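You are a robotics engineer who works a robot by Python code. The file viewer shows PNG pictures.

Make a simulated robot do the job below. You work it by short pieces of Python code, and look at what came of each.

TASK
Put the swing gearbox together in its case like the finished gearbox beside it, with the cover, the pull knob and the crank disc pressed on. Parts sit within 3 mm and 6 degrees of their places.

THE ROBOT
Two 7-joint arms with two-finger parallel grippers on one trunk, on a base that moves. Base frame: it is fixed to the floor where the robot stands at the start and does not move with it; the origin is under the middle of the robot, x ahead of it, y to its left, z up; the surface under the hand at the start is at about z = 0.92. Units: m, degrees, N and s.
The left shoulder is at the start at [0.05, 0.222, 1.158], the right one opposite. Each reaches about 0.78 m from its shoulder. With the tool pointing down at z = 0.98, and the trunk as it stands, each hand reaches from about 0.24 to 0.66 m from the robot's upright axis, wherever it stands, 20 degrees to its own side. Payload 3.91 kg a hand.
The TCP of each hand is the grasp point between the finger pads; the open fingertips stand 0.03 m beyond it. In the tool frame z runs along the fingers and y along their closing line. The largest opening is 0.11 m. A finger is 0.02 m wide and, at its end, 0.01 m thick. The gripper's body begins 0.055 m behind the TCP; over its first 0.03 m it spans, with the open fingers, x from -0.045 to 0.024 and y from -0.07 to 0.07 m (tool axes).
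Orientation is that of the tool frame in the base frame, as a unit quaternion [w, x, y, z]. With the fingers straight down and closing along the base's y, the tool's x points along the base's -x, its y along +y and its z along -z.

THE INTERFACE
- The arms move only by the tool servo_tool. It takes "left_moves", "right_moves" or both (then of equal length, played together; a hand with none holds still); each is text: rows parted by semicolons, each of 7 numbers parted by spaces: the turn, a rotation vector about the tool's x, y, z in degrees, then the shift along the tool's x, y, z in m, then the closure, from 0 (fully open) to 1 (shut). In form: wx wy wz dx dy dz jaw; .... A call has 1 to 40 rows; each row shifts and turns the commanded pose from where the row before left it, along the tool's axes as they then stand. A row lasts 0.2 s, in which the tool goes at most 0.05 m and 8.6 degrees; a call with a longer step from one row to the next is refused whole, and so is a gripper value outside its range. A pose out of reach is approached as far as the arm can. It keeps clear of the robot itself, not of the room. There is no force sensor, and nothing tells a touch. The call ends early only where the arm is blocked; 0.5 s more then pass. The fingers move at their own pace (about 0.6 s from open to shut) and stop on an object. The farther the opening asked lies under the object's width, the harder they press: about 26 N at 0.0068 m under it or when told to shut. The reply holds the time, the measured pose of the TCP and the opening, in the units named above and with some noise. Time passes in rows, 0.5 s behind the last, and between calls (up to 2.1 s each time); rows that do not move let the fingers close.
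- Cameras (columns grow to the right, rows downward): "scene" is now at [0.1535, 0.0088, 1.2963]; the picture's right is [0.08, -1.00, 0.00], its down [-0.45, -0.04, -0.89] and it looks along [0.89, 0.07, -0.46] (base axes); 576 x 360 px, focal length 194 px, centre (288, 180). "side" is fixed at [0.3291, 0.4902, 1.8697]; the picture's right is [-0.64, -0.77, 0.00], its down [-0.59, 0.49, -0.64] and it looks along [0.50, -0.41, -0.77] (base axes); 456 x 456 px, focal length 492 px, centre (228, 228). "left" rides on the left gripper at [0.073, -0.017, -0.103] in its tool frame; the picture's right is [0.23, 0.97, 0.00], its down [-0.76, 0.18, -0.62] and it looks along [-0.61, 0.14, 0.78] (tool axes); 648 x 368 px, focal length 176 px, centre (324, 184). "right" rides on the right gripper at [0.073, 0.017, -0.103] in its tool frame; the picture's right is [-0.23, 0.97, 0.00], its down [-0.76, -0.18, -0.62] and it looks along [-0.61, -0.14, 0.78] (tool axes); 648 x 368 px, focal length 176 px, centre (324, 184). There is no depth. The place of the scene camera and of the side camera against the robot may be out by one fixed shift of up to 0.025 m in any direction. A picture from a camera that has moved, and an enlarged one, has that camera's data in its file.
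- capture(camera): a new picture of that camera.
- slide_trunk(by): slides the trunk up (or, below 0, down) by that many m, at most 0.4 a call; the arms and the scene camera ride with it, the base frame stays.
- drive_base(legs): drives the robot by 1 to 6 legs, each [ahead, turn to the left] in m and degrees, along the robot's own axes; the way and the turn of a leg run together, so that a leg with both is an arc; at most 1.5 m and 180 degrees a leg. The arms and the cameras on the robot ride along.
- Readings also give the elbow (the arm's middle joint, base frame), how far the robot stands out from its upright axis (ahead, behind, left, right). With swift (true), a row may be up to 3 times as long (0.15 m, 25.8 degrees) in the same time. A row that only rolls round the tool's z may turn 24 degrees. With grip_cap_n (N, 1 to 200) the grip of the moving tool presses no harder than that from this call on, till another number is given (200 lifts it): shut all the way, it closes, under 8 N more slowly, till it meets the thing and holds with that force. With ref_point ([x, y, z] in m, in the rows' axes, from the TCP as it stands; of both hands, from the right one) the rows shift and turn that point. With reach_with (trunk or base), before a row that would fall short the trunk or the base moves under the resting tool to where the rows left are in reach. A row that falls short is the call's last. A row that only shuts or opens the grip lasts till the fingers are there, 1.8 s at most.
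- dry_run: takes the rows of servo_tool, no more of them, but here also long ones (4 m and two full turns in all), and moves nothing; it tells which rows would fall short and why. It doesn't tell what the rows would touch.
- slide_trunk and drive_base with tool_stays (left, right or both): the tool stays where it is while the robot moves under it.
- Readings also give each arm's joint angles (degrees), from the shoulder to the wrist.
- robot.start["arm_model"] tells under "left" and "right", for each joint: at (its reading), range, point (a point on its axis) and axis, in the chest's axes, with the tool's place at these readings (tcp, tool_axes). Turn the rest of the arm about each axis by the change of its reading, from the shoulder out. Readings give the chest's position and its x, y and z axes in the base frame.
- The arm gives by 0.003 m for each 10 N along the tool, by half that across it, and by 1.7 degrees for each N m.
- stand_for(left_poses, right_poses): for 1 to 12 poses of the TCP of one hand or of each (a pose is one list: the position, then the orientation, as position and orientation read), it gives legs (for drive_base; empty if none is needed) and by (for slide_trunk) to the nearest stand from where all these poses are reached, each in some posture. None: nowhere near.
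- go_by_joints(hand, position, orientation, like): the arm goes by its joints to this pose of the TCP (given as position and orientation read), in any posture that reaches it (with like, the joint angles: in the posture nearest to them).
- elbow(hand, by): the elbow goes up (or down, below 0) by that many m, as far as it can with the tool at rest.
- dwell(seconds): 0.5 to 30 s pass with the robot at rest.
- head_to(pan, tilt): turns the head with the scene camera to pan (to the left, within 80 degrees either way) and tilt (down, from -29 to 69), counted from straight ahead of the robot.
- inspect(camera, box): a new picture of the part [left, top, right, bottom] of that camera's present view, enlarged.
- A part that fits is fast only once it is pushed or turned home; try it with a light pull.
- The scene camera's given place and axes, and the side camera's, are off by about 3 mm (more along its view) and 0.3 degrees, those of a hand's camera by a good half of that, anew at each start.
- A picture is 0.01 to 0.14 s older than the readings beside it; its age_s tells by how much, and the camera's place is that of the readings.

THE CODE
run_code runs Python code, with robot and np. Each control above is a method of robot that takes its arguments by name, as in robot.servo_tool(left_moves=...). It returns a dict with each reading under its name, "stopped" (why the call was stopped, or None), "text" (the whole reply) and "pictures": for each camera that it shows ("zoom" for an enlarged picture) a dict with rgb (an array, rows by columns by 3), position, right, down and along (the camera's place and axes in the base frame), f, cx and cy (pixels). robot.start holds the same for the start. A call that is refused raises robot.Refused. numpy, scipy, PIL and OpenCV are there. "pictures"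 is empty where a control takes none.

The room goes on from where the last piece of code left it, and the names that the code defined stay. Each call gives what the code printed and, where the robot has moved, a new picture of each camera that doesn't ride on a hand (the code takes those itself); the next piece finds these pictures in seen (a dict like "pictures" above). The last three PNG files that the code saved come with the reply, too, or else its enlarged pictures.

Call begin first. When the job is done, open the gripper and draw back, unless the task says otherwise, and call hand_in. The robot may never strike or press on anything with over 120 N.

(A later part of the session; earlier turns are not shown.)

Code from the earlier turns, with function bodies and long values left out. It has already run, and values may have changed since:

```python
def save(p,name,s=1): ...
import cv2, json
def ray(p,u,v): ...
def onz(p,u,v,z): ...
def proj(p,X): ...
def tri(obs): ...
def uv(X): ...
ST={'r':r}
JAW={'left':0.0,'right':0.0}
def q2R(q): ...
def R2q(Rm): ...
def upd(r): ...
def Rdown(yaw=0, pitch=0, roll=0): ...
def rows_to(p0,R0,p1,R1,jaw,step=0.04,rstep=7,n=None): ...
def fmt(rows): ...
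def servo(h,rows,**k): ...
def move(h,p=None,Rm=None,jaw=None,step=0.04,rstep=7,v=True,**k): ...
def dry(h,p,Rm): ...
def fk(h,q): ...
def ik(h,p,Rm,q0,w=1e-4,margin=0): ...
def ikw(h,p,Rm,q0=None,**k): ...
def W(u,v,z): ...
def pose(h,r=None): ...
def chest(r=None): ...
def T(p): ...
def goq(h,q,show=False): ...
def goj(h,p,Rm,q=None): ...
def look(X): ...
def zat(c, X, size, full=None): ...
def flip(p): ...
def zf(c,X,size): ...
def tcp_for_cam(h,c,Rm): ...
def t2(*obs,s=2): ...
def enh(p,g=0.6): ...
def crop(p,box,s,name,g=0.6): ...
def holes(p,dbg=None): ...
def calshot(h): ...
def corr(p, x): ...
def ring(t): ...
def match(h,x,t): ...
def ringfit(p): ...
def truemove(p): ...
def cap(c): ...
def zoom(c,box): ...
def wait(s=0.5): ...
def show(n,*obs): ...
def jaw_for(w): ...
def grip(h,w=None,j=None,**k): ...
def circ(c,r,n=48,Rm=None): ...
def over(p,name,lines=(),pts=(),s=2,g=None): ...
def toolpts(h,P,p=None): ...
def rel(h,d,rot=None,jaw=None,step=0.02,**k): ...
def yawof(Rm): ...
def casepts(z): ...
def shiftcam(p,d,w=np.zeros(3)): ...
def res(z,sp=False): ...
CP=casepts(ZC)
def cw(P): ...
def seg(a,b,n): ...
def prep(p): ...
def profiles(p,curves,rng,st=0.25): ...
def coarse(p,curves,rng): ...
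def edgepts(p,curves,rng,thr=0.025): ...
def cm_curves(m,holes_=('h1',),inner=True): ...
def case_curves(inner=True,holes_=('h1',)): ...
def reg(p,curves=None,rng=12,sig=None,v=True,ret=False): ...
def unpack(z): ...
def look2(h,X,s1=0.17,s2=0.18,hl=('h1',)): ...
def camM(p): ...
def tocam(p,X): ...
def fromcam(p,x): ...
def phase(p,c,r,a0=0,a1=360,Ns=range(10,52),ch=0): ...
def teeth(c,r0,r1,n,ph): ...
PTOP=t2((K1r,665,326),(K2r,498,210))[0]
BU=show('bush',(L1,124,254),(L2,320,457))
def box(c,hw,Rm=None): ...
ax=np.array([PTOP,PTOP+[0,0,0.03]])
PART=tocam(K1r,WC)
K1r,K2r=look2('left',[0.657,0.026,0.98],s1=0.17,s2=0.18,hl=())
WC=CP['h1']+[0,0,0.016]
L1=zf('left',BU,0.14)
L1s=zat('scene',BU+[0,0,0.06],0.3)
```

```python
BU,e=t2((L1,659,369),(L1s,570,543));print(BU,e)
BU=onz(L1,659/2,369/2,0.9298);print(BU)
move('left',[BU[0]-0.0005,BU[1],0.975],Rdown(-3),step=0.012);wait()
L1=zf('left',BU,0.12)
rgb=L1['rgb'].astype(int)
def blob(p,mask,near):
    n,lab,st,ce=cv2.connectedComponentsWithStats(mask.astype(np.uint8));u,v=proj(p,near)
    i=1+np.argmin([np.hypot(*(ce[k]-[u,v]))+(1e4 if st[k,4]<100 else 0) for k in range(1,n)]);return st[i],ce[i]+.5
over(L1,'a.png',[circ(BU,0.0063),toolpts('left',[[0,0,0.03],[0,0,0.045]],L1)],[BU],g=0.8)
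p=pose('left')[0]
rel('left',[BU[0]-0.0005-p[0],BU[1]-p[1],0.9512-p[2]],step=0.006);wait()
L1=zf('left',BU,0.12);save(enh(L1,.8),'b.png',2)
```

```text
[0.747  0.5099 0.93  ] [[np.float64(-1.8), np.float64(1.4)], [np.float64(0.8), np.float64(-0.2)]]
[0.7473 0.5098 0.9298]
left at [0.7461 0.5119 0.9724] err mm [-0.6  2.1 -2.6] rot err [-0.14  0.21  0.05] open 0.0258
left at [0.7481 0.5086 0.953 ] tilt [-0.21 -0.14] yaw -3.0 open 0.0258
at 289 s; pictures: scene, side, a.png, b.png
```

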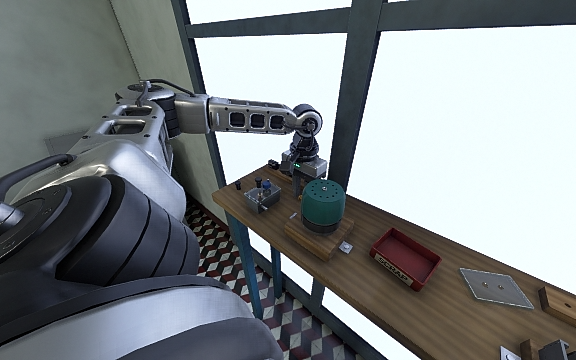

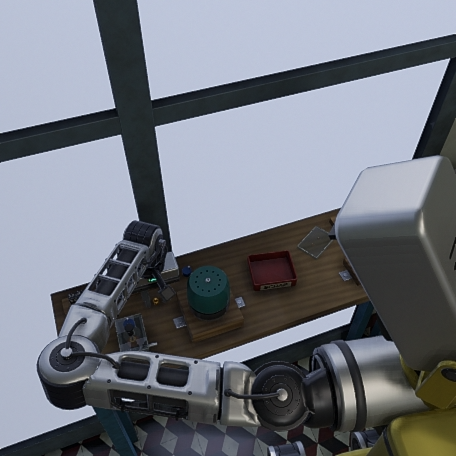

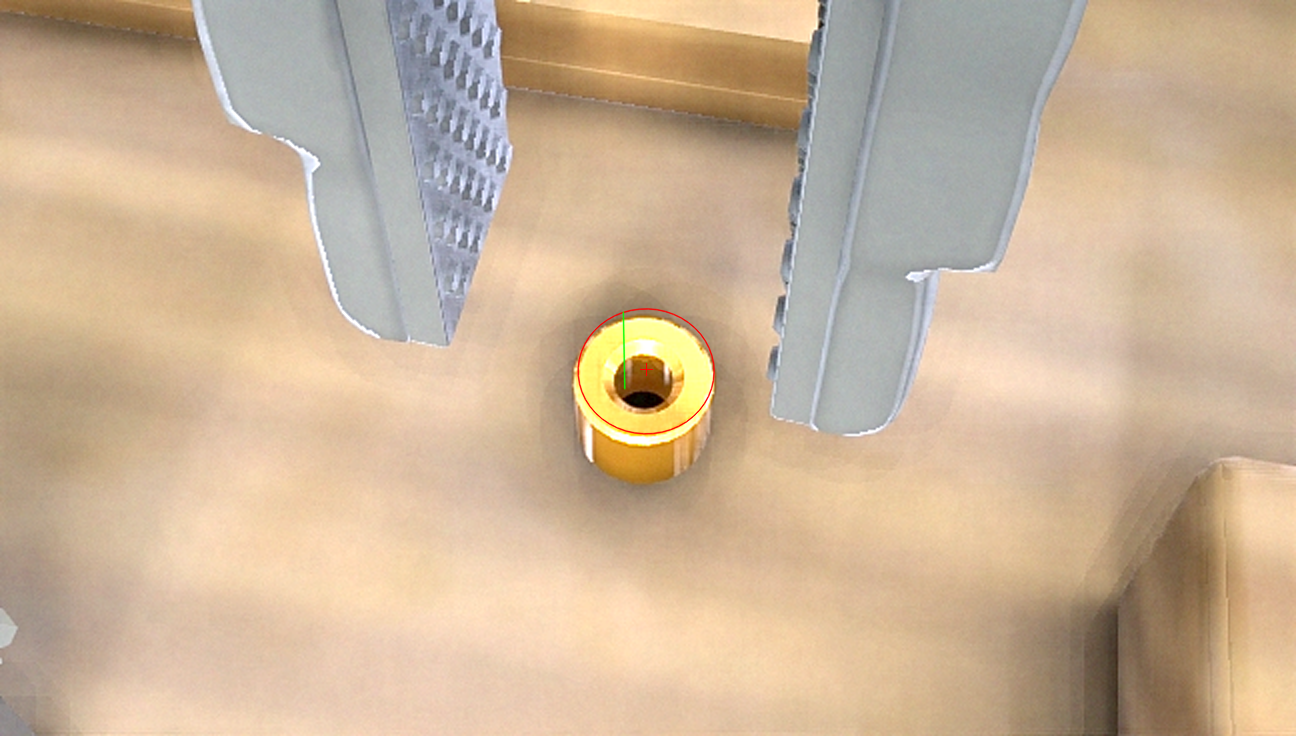

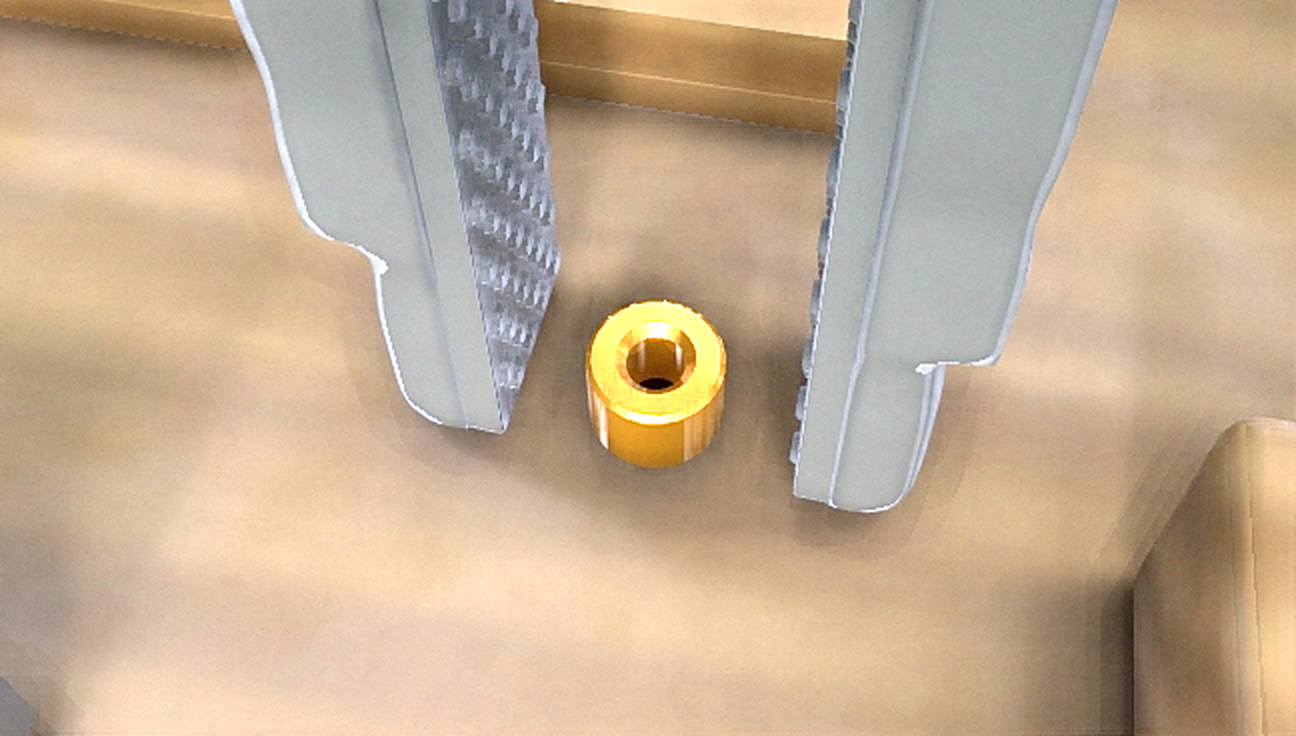

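```python
a,b=L1['r']['left'];print(b.inv().apply(onz(L1,656/2,359/2,0.9295)-a))
rel('left',[0,0.0012,-0.001],step=0.003)
grip('left',0.018);grip('left',j=1.0,grip_cap_n=20);wait()
L1=zf('left',BU,0.12);save(enh(L1,.8),'c.png',2)
rel('left',[0,0,0.05],step=0.012)
move('left',[0.745,0.515,1.13],Rdown(0))
move('left',[0.70,0.15,1.12],Rdown(45))
move('left',[0.6575,0.035,1.09],Rdown(85))
rel('left',[0,0,-0.03]);
look([0.657,0.03,0.99]);wait()
K1r,K2r=look2('left',[0.657,0.026,0.995],s1=0.17,s2=0.18,hl=())
for p,n in[(K1r,'a.png'),(K2r,'b.png')]: over(p,n,case_curves(holes_=())+[ax],[PTOP],g=0.8)
```

```text
[-0.0007  0.0006  0.0234]
left at [0.7481 0.5112 0.9518] tilt [-0.1  -0.13] yaw -3.0 open 0.0258
left opening 0.0179
left opening 0.0117
left at [0.7467 0.5112 1.0013] tilt [-0.21 -0.14] yaw -3.0 open 0.0117
left at [0.7457 0.5147 1.1307] err mm [ 0.7 -0.3  0.7] rot err [-0.21 -0.15 -0.26] open 0.0117
left at [0.7006 0.1486 1.1175] err mm [ 0.6 -1.4 -2.5] rot err [0.27 0.44 0.21] open 0.0117
left at [0.6581 0.0362 1.0895] err mm [ 0.6  1.2 -0.5] rot err [ 0.38 -0.44  0.09] open 0.0117
left at [0.657  0.0359 1.0585] tilt [0.63 0.24] yaw 84.7 open 0.0117
reg left [-0.5 -0.4 -0.8 -0.4  0.3  1.4] inl 115 / 184
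reg scene [-0.5 -0.9 -1.   0.2  0.2 -0.5] inl 175 / 184
at 301 s; pictures: scene, side, c.png, a.png, b.png
```

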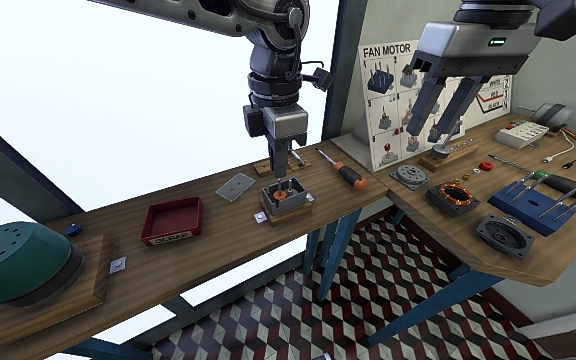

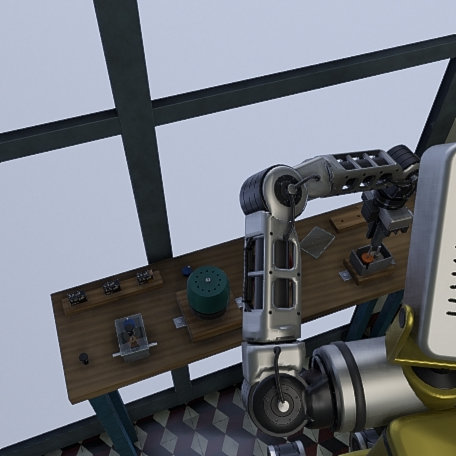

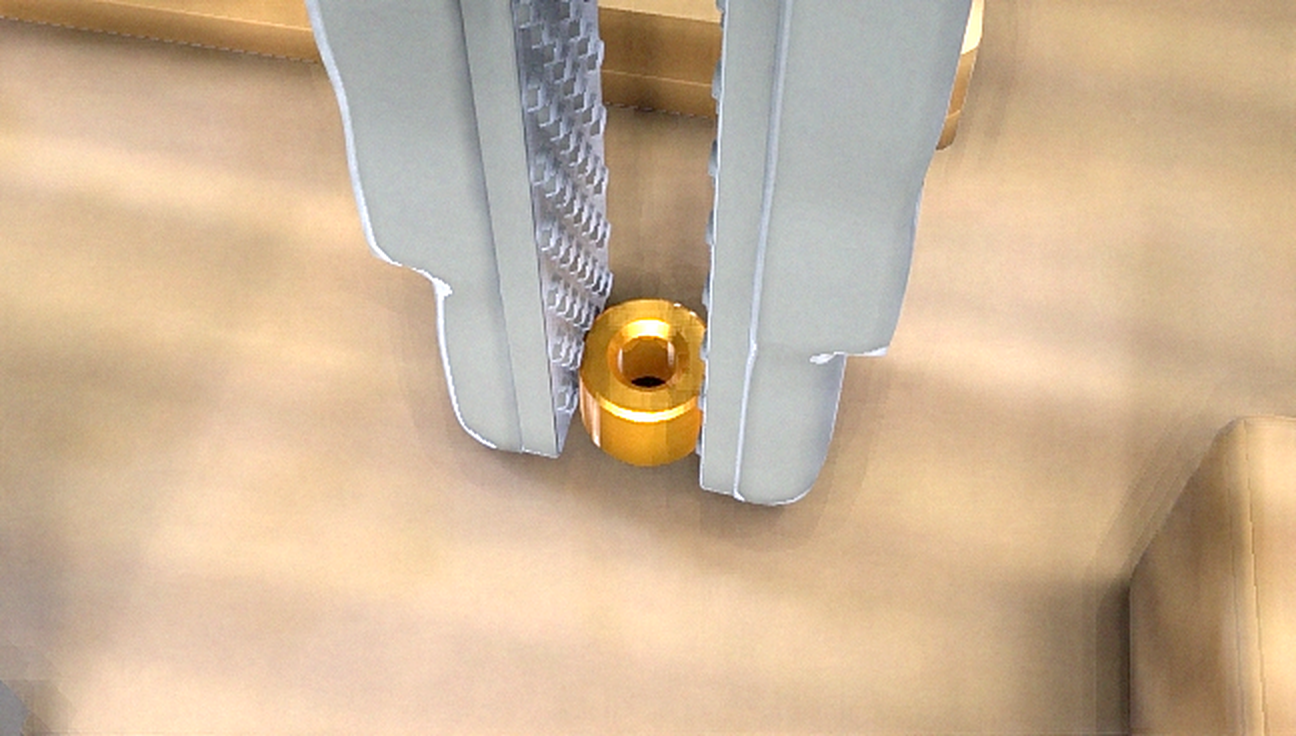

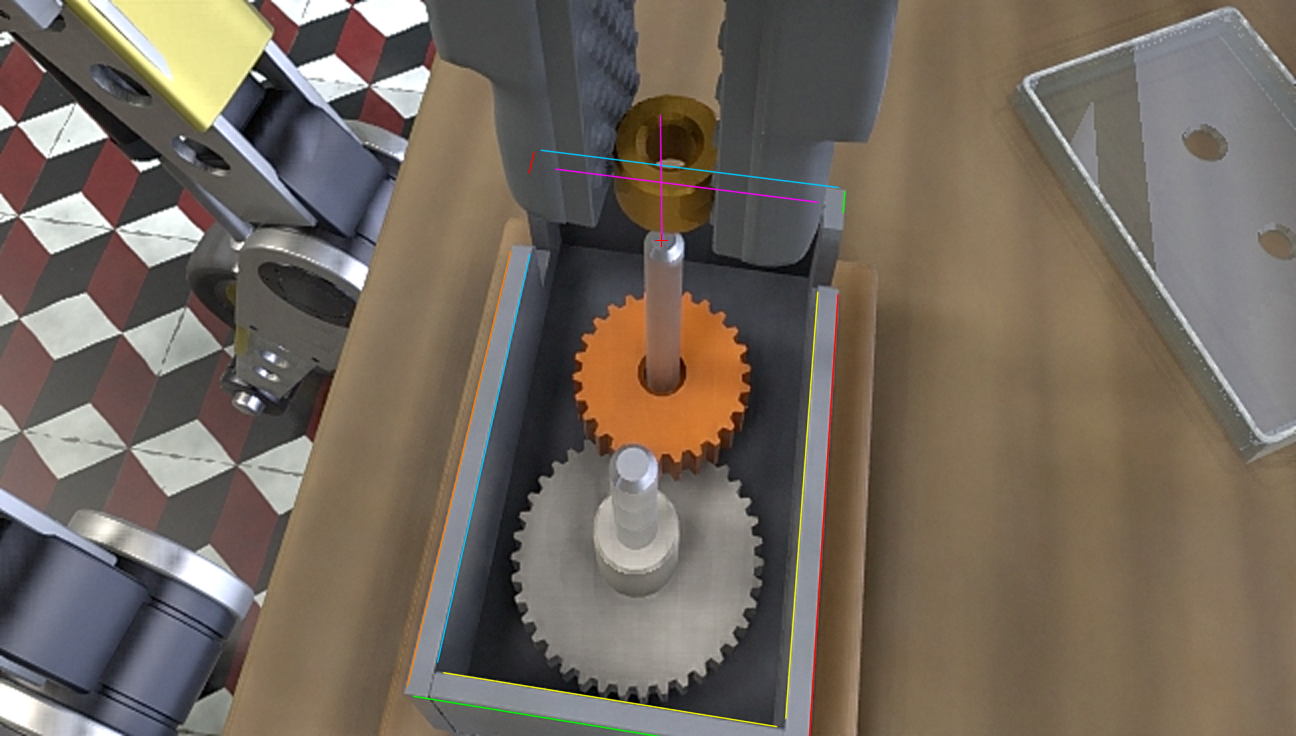

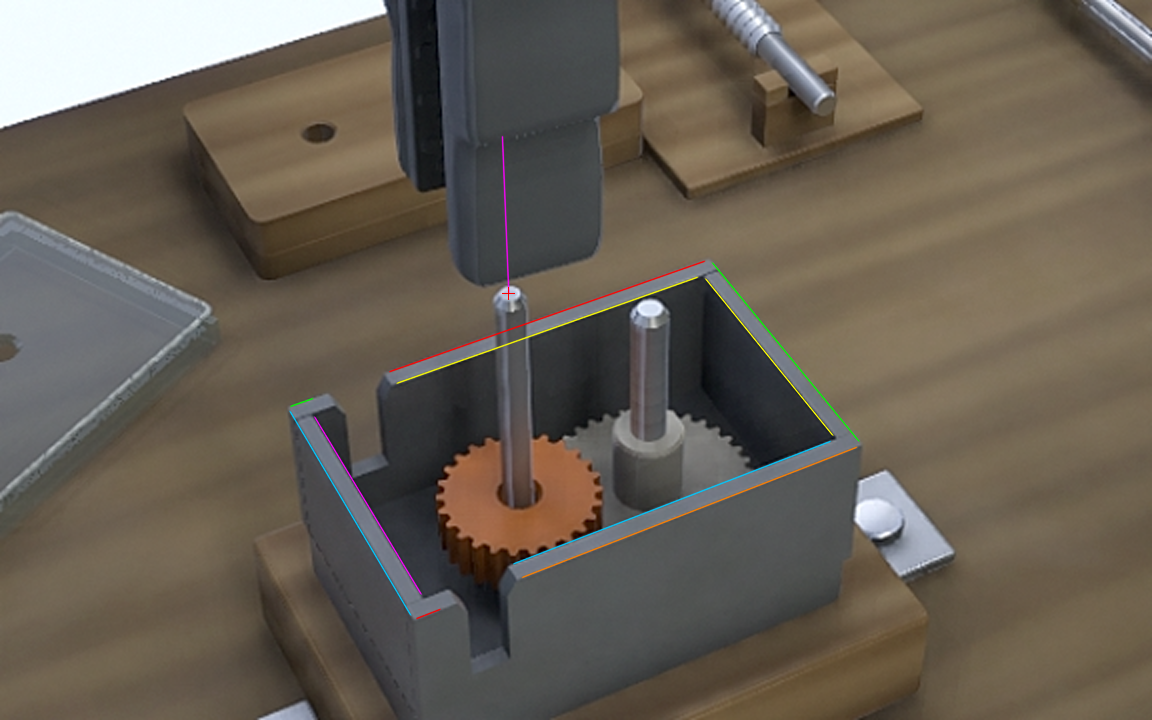

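```python
Xa=onz(L1,648/2,355/2,0.9297);PART=tocam(L1,Xa);BC=fromcam(K1r,PART);print(BC,proj(K1r,BC)*2)
PT2,e=t2((K1r,663,243),(K2r,510,294));print(PT2,e)
a,b=pose('left');Rn=Rdown(85);dR=Rn*b.inv()
tgt=np.r_[PT2[:2],PTOP[2]+0.012]
newtcp=tgt-dR.apply(BC-a)
move('left',newtcp,Rn,step=0.005);wait()
K1r,K2r=look2('left',[0.657,0.026,0.995],s1=0.17,s2=0.18,hl=())
BC=fromcam(K1r,PART);print(BC,(BC-PT2)*1000)
ax=np.array([PT2,PT2+[0,0,0.03]])
for p,n in[(K1r,'a.png'),(K2r,'b.png')]: over(p,n,[circ(BC,0.0064),circ(BC-[0,0,0.0095],0.0064),ax],[PT2],g=0.8)
```

```text
[0.6579 0.0367 1.0344] [669.9394 142.1446]
[0.6571 0.0351 1.0121] [[np.float64(-0.2), np.float64(0.2)], [np.float64(-0.2), np.float64(-0.2)]]
left at [0.6578 0.0352 1.0497] err mm [0.8 0.7 0.9] rot err [0.14 0.18 0.34] open 0.0117
reg left [-1.1 -0.1 -1.5 -0.3  0.7  1. ] inl 121 / 184
reg scene [-0.5 -0.9 -1.   0.2  0.2 -0.4] inl 165 / 184
[0.6571 0.0345 1.025 ] [-0.0642 -0.6153 12.9228]
at 302 s; pictures: scene, side, a.png, b.png
```

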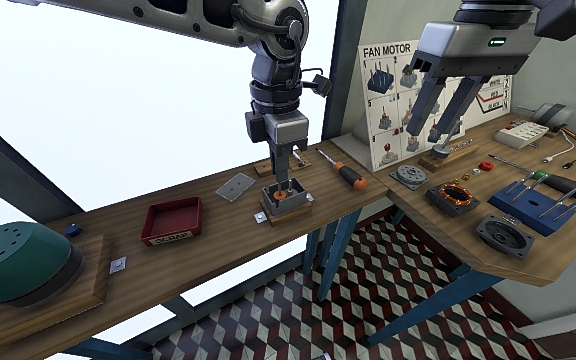

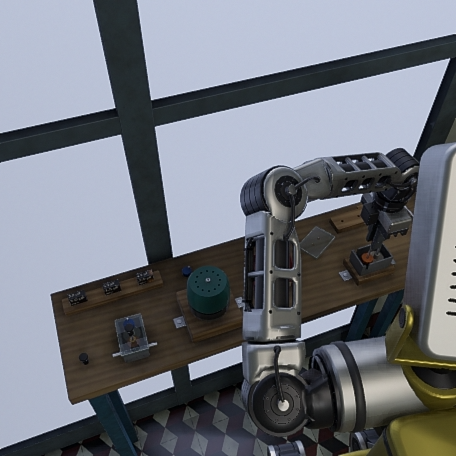

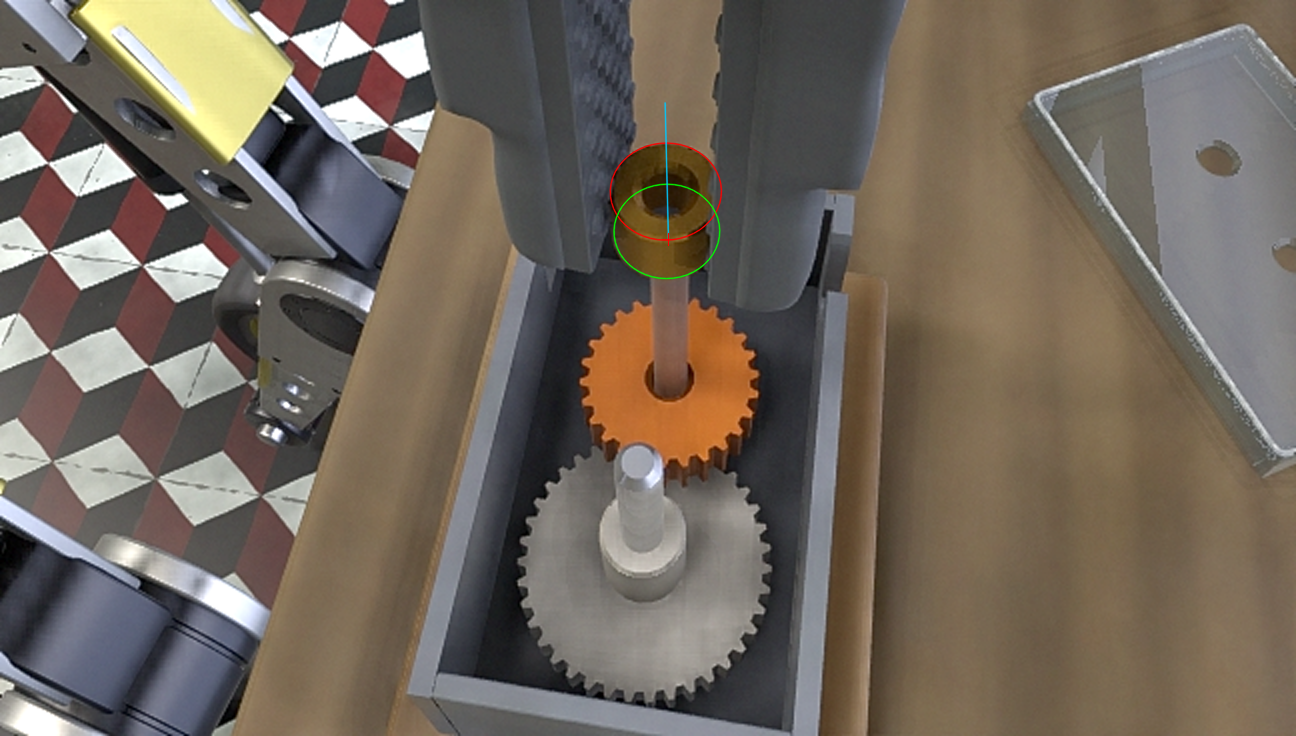

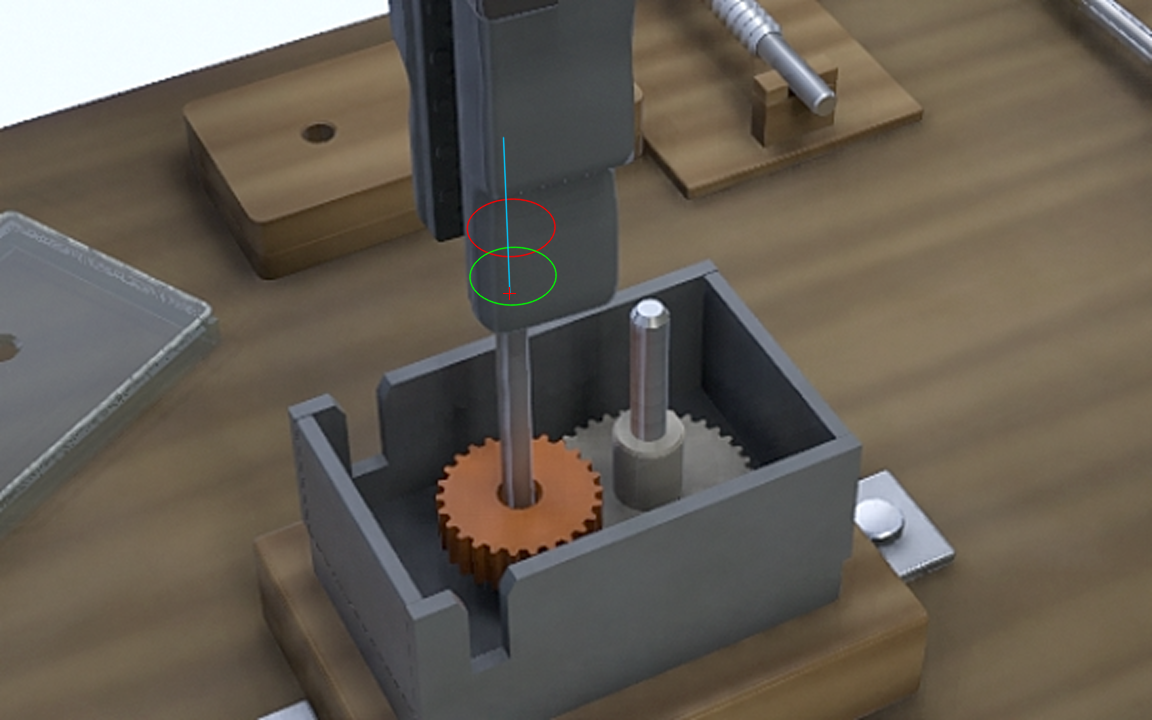

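```python
def descend(h,dxy,dz,step=0.0015,first=0.001):
    a,b=pose(h);bi=b.inv();n=int(np.ceil(abs(dz)/step))
    rows=[[0,0,0,*bi.apply([dxy[0],dxy[1],0]),JAW[h]]]+[[0,0,0,*bi.apply([0,0,dz/n]),JAW[h]]]*n
    r=servo(h,rows);p1,R1=pose(h);print(h,'at',p1,'moved',((p1-a)*1000).round(1),'tilt',np.round(np.degrees(R1.apply([0,0,1])[:2]),2),'open',r[h+'_opening']);return r
descend('left',(PT2-BC)[:2],-0.016);wait()
K1r,K2r=look2('left',[0.657,0.026,0.99],s1=0.17,s2=0.18,hl=())
BC=fromcam(K1r,PART);print(BC,(BC-PT2)*1000)
for p,n in[(K1r,'a.png'),(K2r,'b.png')]: over(p,n,[circ(BC,0.0064)],[PT2],g=0.8)
```

```text
left at [0.6571 0.0329 1.039 ] moved [ -0.5  -2.4 -10.8] tilt [-0.07 -0.09] open 0.0117
reg left [-1.6 -1.5 -1.1 -1.1  1.1  1.5] inl 105 / 184
reg scene [-0.5 -0.9 -1.   0.1  0.2 -0.4] inl 152 / 184
[0.6566 0.0331 1.0146] [-0.5507 -2.0119  2.4795]
at 305 s; pictures: scene, side, a.png, b.png
```

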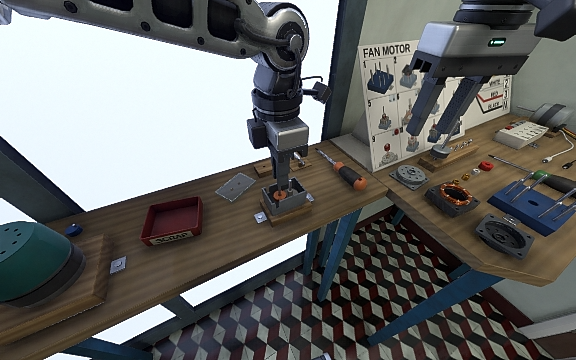

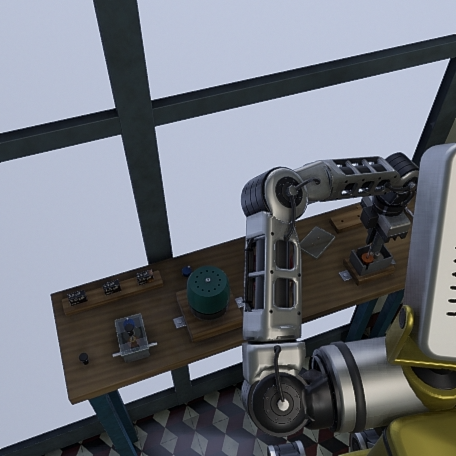

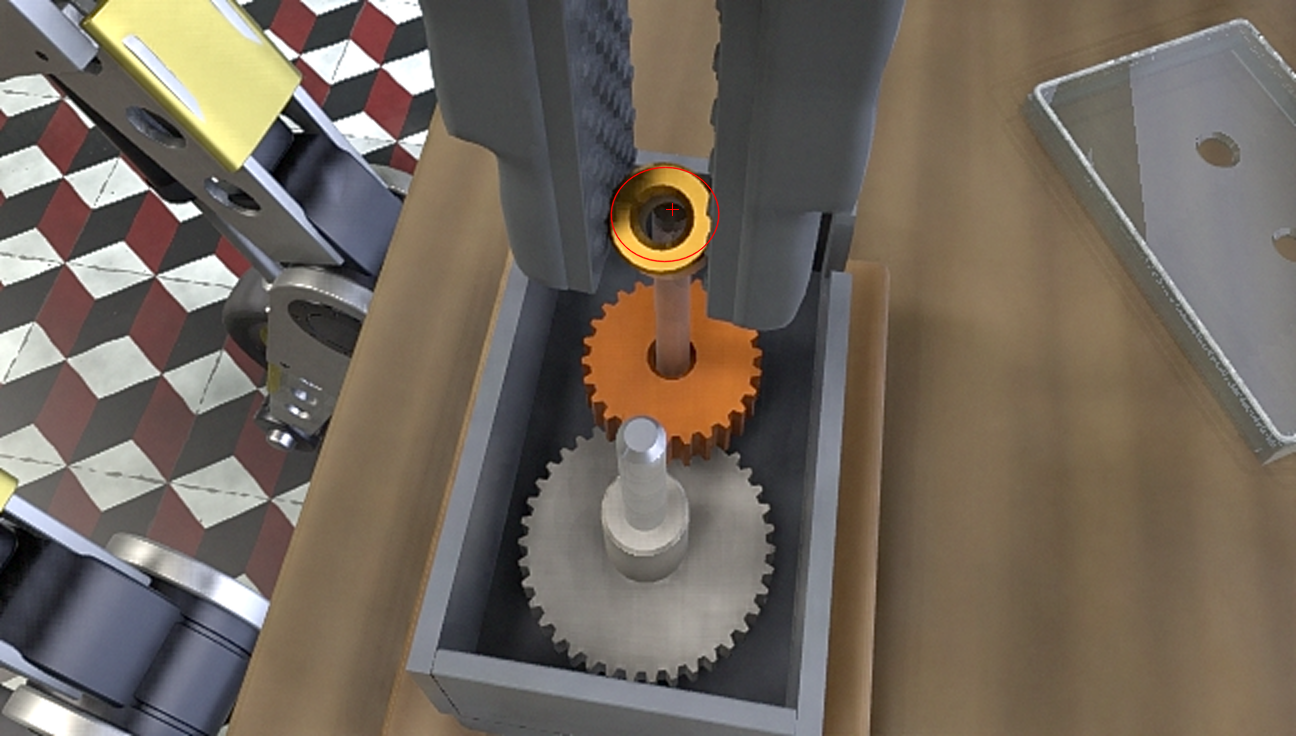

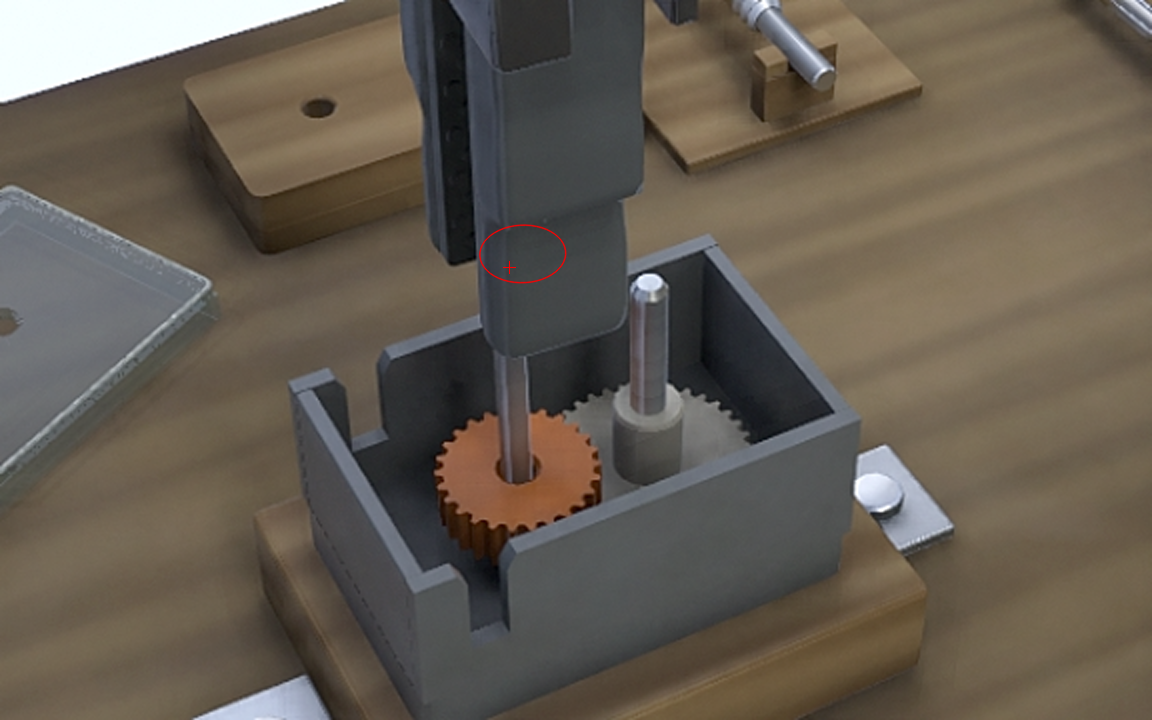

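```python
Kbad=K1r
rel('left',[0,0,0.006],step=0.002);wait()
Ka=reg(zf('left',[0.657,0.026,0.99],0.17),case_curves(holes_=()));over(Ka,'c.png',[],[PT2],g=0.8)
rel('left',[0,0,0.016],step=0.003);wait()
K1r,K2r=look2('left',[0.657,0.026,0.995],s1=0.17,s2=0.18,hl=())
BC=fromcam(K1r,PART);print(BC,(BC-PT2)*1000)
for p,n in[(K1r,'a.png'),(K2r,'b.png')]: over(p,n,[circ(BC,0.0064),circ(CP['h1']+[0,0,0.016],0.0133)],[PT2],g=0.8)
```

```text
left at [0.6561 0.0333 1.0384] tilt [-0.27  0.21] yaw 85.3 open 0.0117
reg left [-2.4 -0.5 -1.3 -0.5  1.6  1.5] inl 115 / 184
left at [0.6579 0.0339 1.0553] tilt [-0.25  0.05] yaw 85.3 open 0.0117
reg left [-1.1 -0.7 -1.  -0.7  0.7  1.7] inl 114 / 184
reg scene [-0.4 -0.9 -1.   0.2  0.3 -0.5] inl 175 / 184
[0.6575 0.0337 1.0317] [ 0.3898 -1.3313 19.5875]
at 309 s; pictures: scene, side, c.png, a.png, b.png
```

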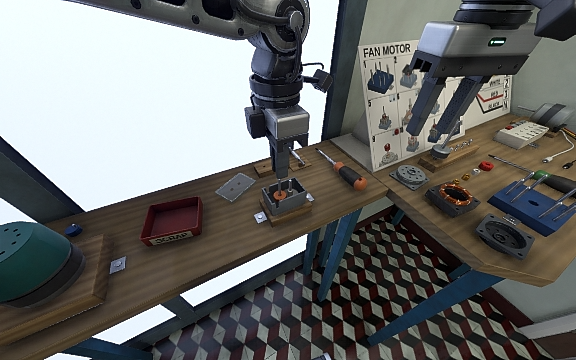

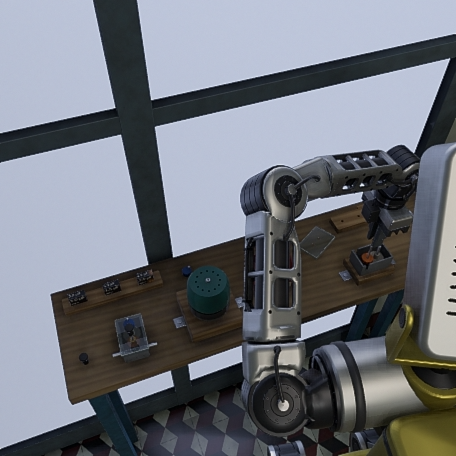

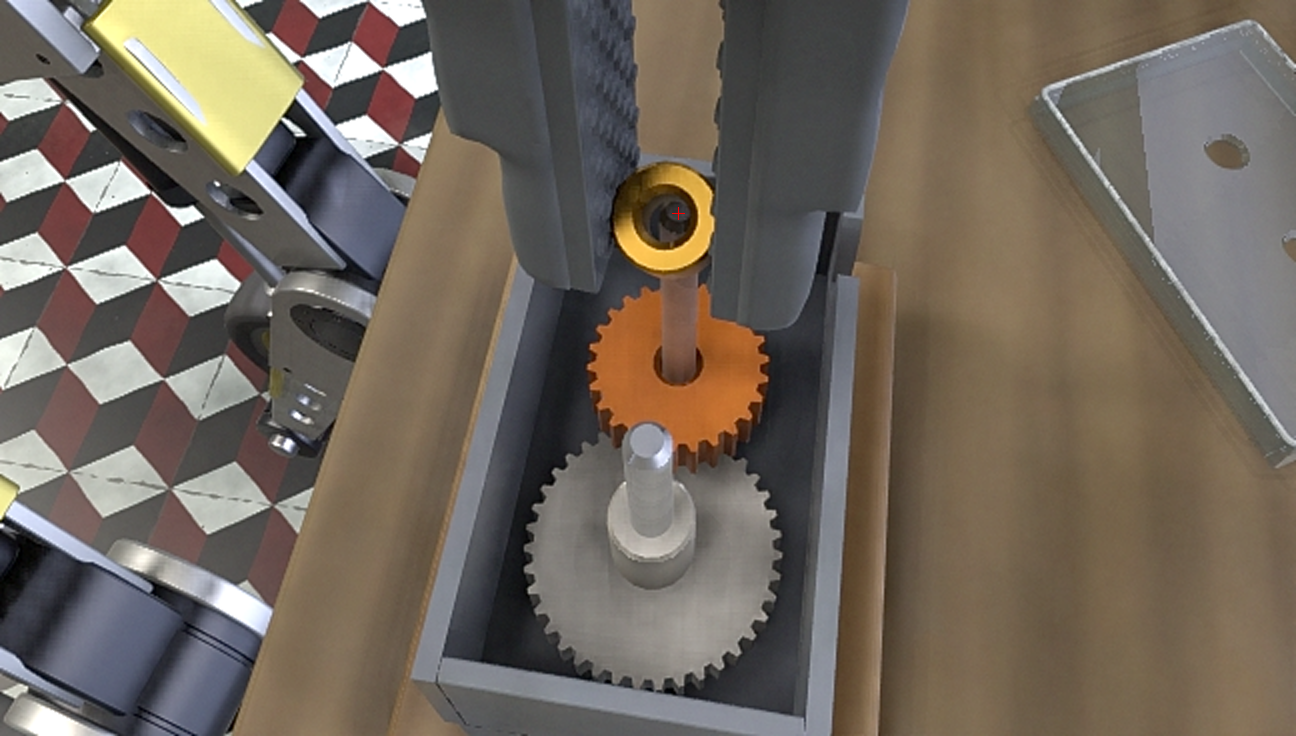

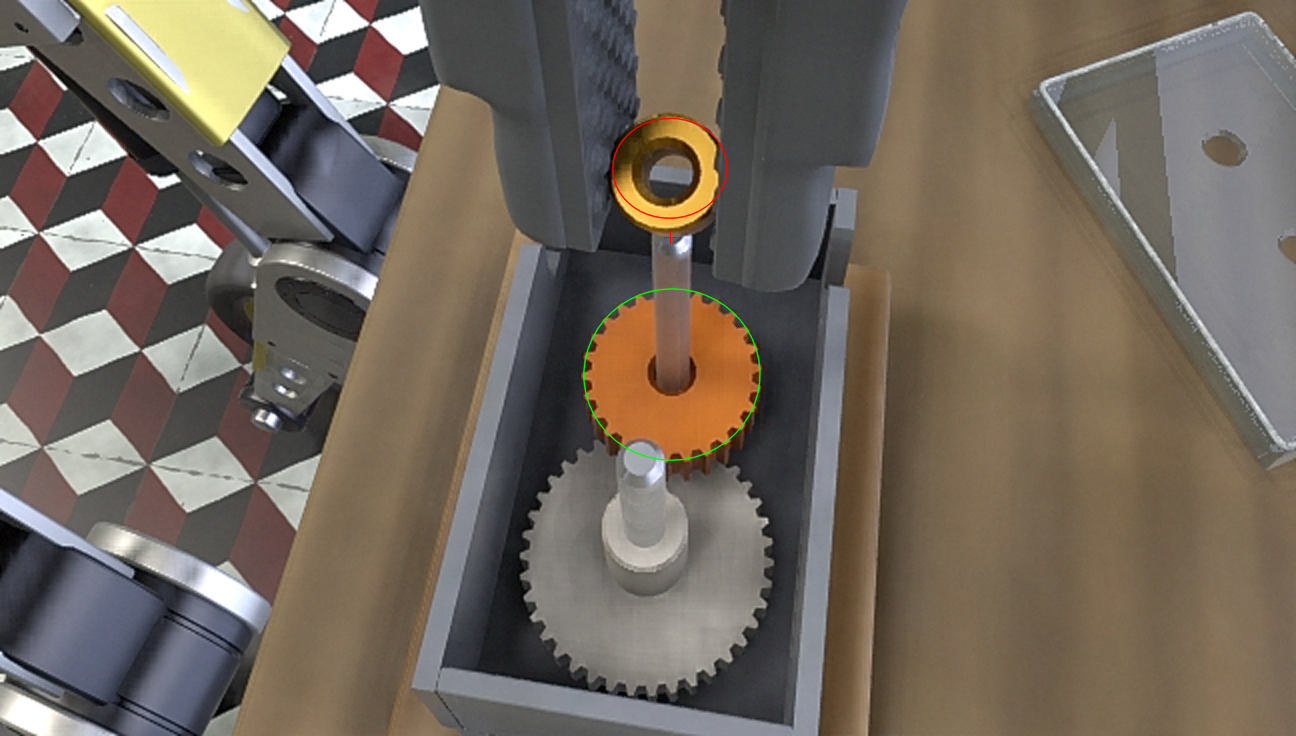

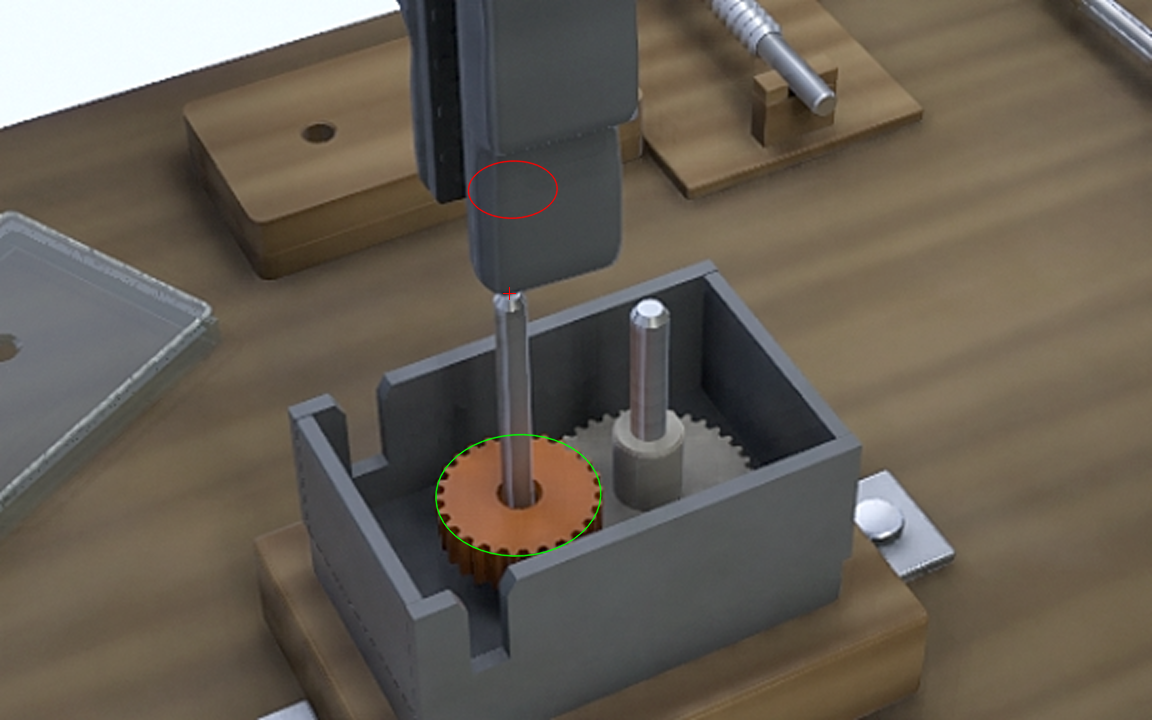

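```python
move('left',[0.655,0.10,1.07],Rdown(40))
move('left',[0.65,0.16,1.0],Rdown(0))
look([0.65,0.16,0.93])
move('left',[0.65,0.16,0.962],Rdown(0),step=0.01);wait()
p=pose('left')[0];rel('left',[0,0,0.9525-p[2]],step=0.002);wait()
L1s=zat('scene',[0.65,0.16,0.93],0.1);save(enh(L1s,.7),'c.png',2)
grip('left',0.020);wait()
L1=zf('left',[0.65,0.16,0.93],0.11);save(enh(L1,.8),'a.png',2)
L1s=zat('scene',[0.65,0.16,0.93],0.1);save(enh(L1s,.7),'b.png',2)
```

```text
left at [0.6531 0.1005 1.069 ] err mm [-1.9  0.5 -1. ] rot err [-0.37  0.19 -0.18] open 0.0117
left at [0.6501 0.16   1.0002] err mm [ 0.1 -0.   0.2] rot err [ 0.06 -0.34 -0.03] open 0.0117
left at [0.6503 0.1589 0.9621] err mm [ 0.3 -1.1  0.1] rot err [0.23 0.04 0.2 ] open 0.0117
left at [0.6507 0.1596 0.952 ] tilt [-0.04  0.23] yaw 0.2 open 0.0117
left opening 0.0198
at 319 s; pictures: scene, side, c.png, a.png, b.png
```

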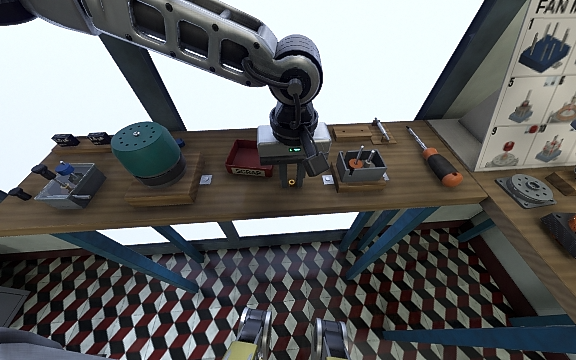

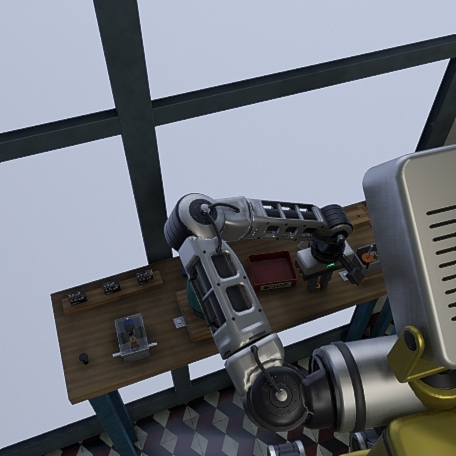

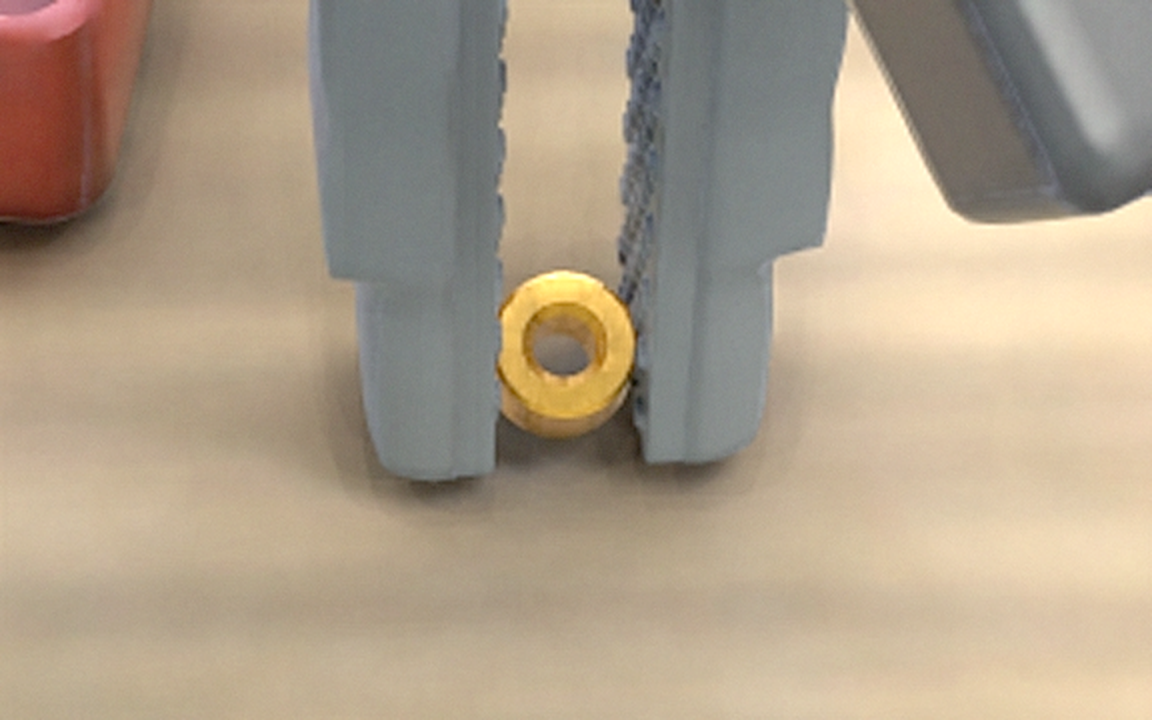

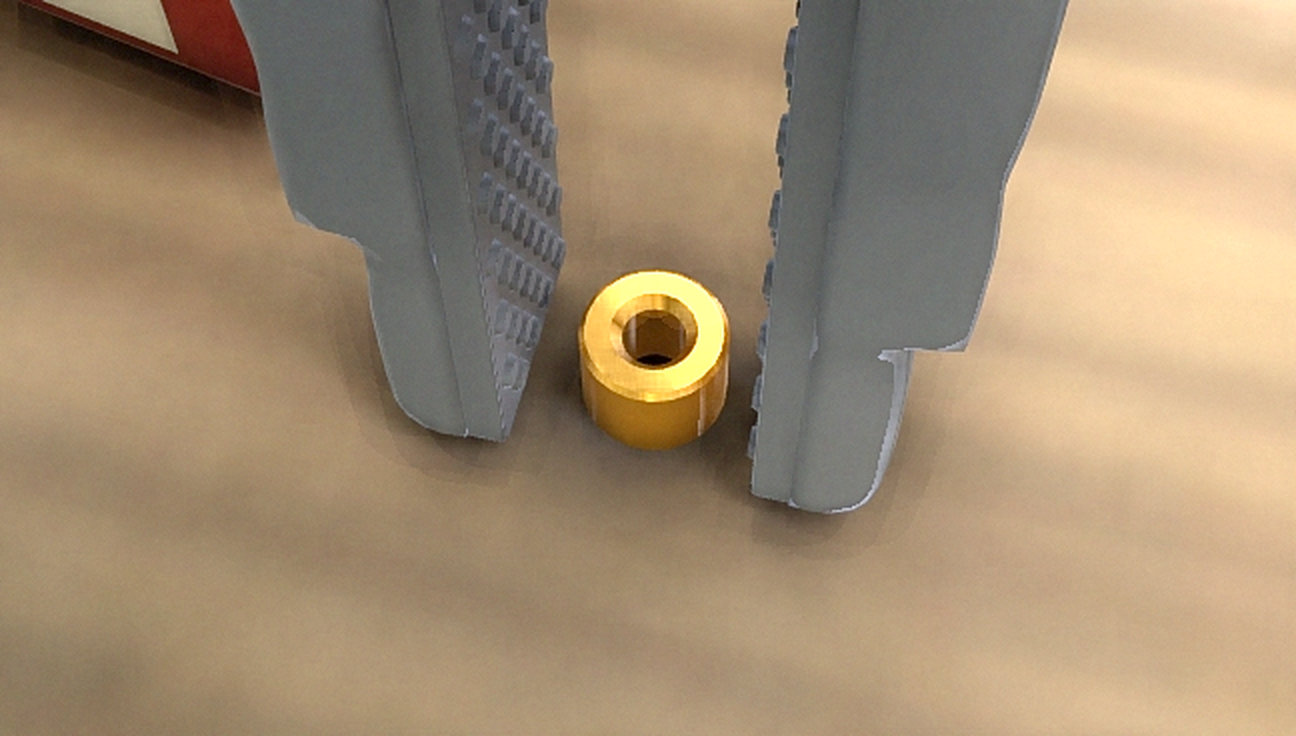

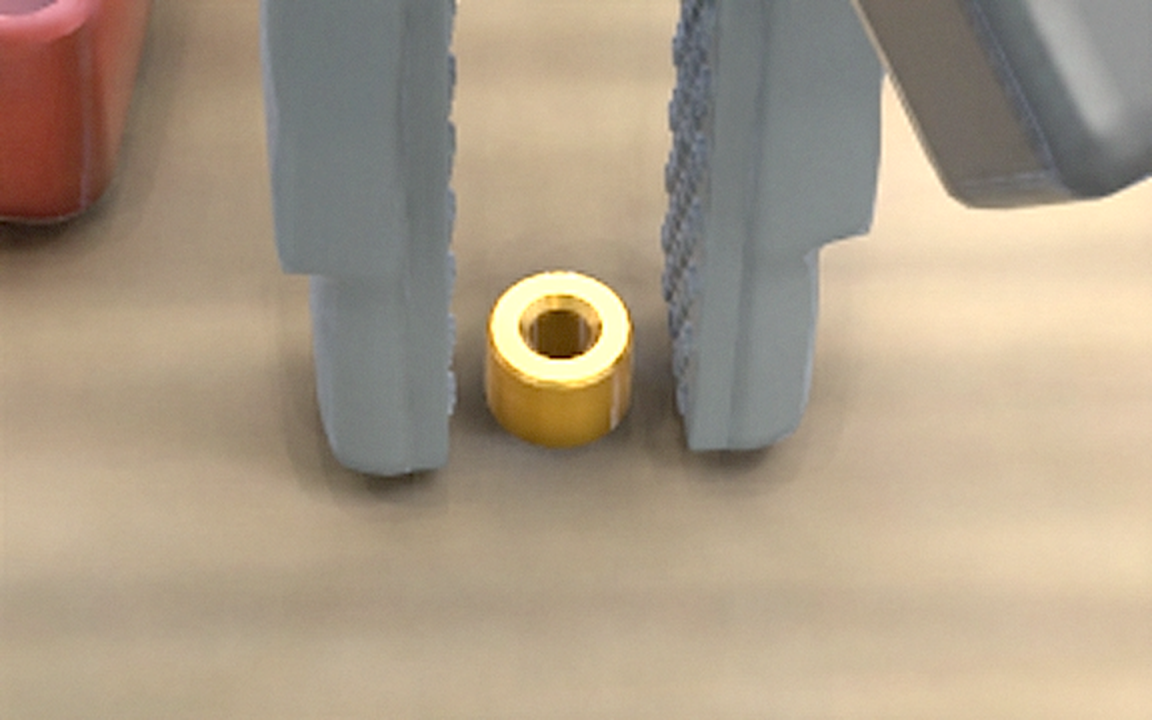

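```python
X,e=t2((L1,654,331),(L1s,560,326));a,b=L1['r']['left'];print(X,e,b.inv().apply(X-a))
print('tip',t2((L1,752,494),(L1s,689,448)))
rel('left',[0.001,0,-0.0017],step=0.002)
grip('left',0.016);grip('left',j=1.0,grip_cap_n=200);wait()
L1=zf('left',[0.65,0.16,0.93],0.11);save(enh(L1,.8),'c.png',2)
rel('left',[0,0,0.04],step=0.01)
move('left',[0.65,0.15,1.08],Rdown(0))
move('left',[0.6565,0.035,1.075],Rdown(-12))
rel('left',[0,0,-0.02],step=0.01);
look([0.657,0.03,0.99]);wait()
K1r,K2r=look2('left',[0.657,0.026,0.995],s1=0.17,s2=0.16,hl=())
for p,n in[(K1r,'a.png'),(K2r,'b.png')]: over(p,n,case_curves(holes_=())+[ax],[PT2],g=0.8)
```

```text
[0.6546 0.1602 0.9285] [[np.float64(0.4), np.float64(1.0)], [np.float64(-0.6), np.float64(-0.8)]] [-0.0029 -0.0005  0.0242]
tip (array([0.6442, 0.1495, 0.9229]), [[np.float64(-1.6), np.float64(-1.8)], [np.float64(1.8), np.float64(1.2)]])
left at [0.6511 0.1609 0.9506] tilt [-0.04  0.23] yaw 0.2 open 0.0198
left opening 0.0159
left opening 0.0115
left at [0.6521 0.1606 0.9917] tilt [0.08 0.24] yaw 0.1 open 0.0115
left at [0.6525 0.1494 1.08  ] err mm [ 2.5 -0.6  0. ] rot err [ 0.15  0.49 -0.39] open 0.0115
left at [0.6567 0.0361 1.0737] err mm [ 0.2  1.1 -1.3] rot err [-0.22 -0.13  0.23] open 0.0115
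left at [0.6558 0.0364 1.055 ] tilt [ 0.13 -0.22] yaw -11.8 open 0.0115
reg left [-0.7 -0.3 -0.2 -0.6  0.2  0.8] inl 106 / 184
reg scene [-0.8 -0.9 -0.9  0.1  0.2 -0.4] inl 164 / 184
at 327 s; pictures: scene, side, c.png, a.png, b.png
```

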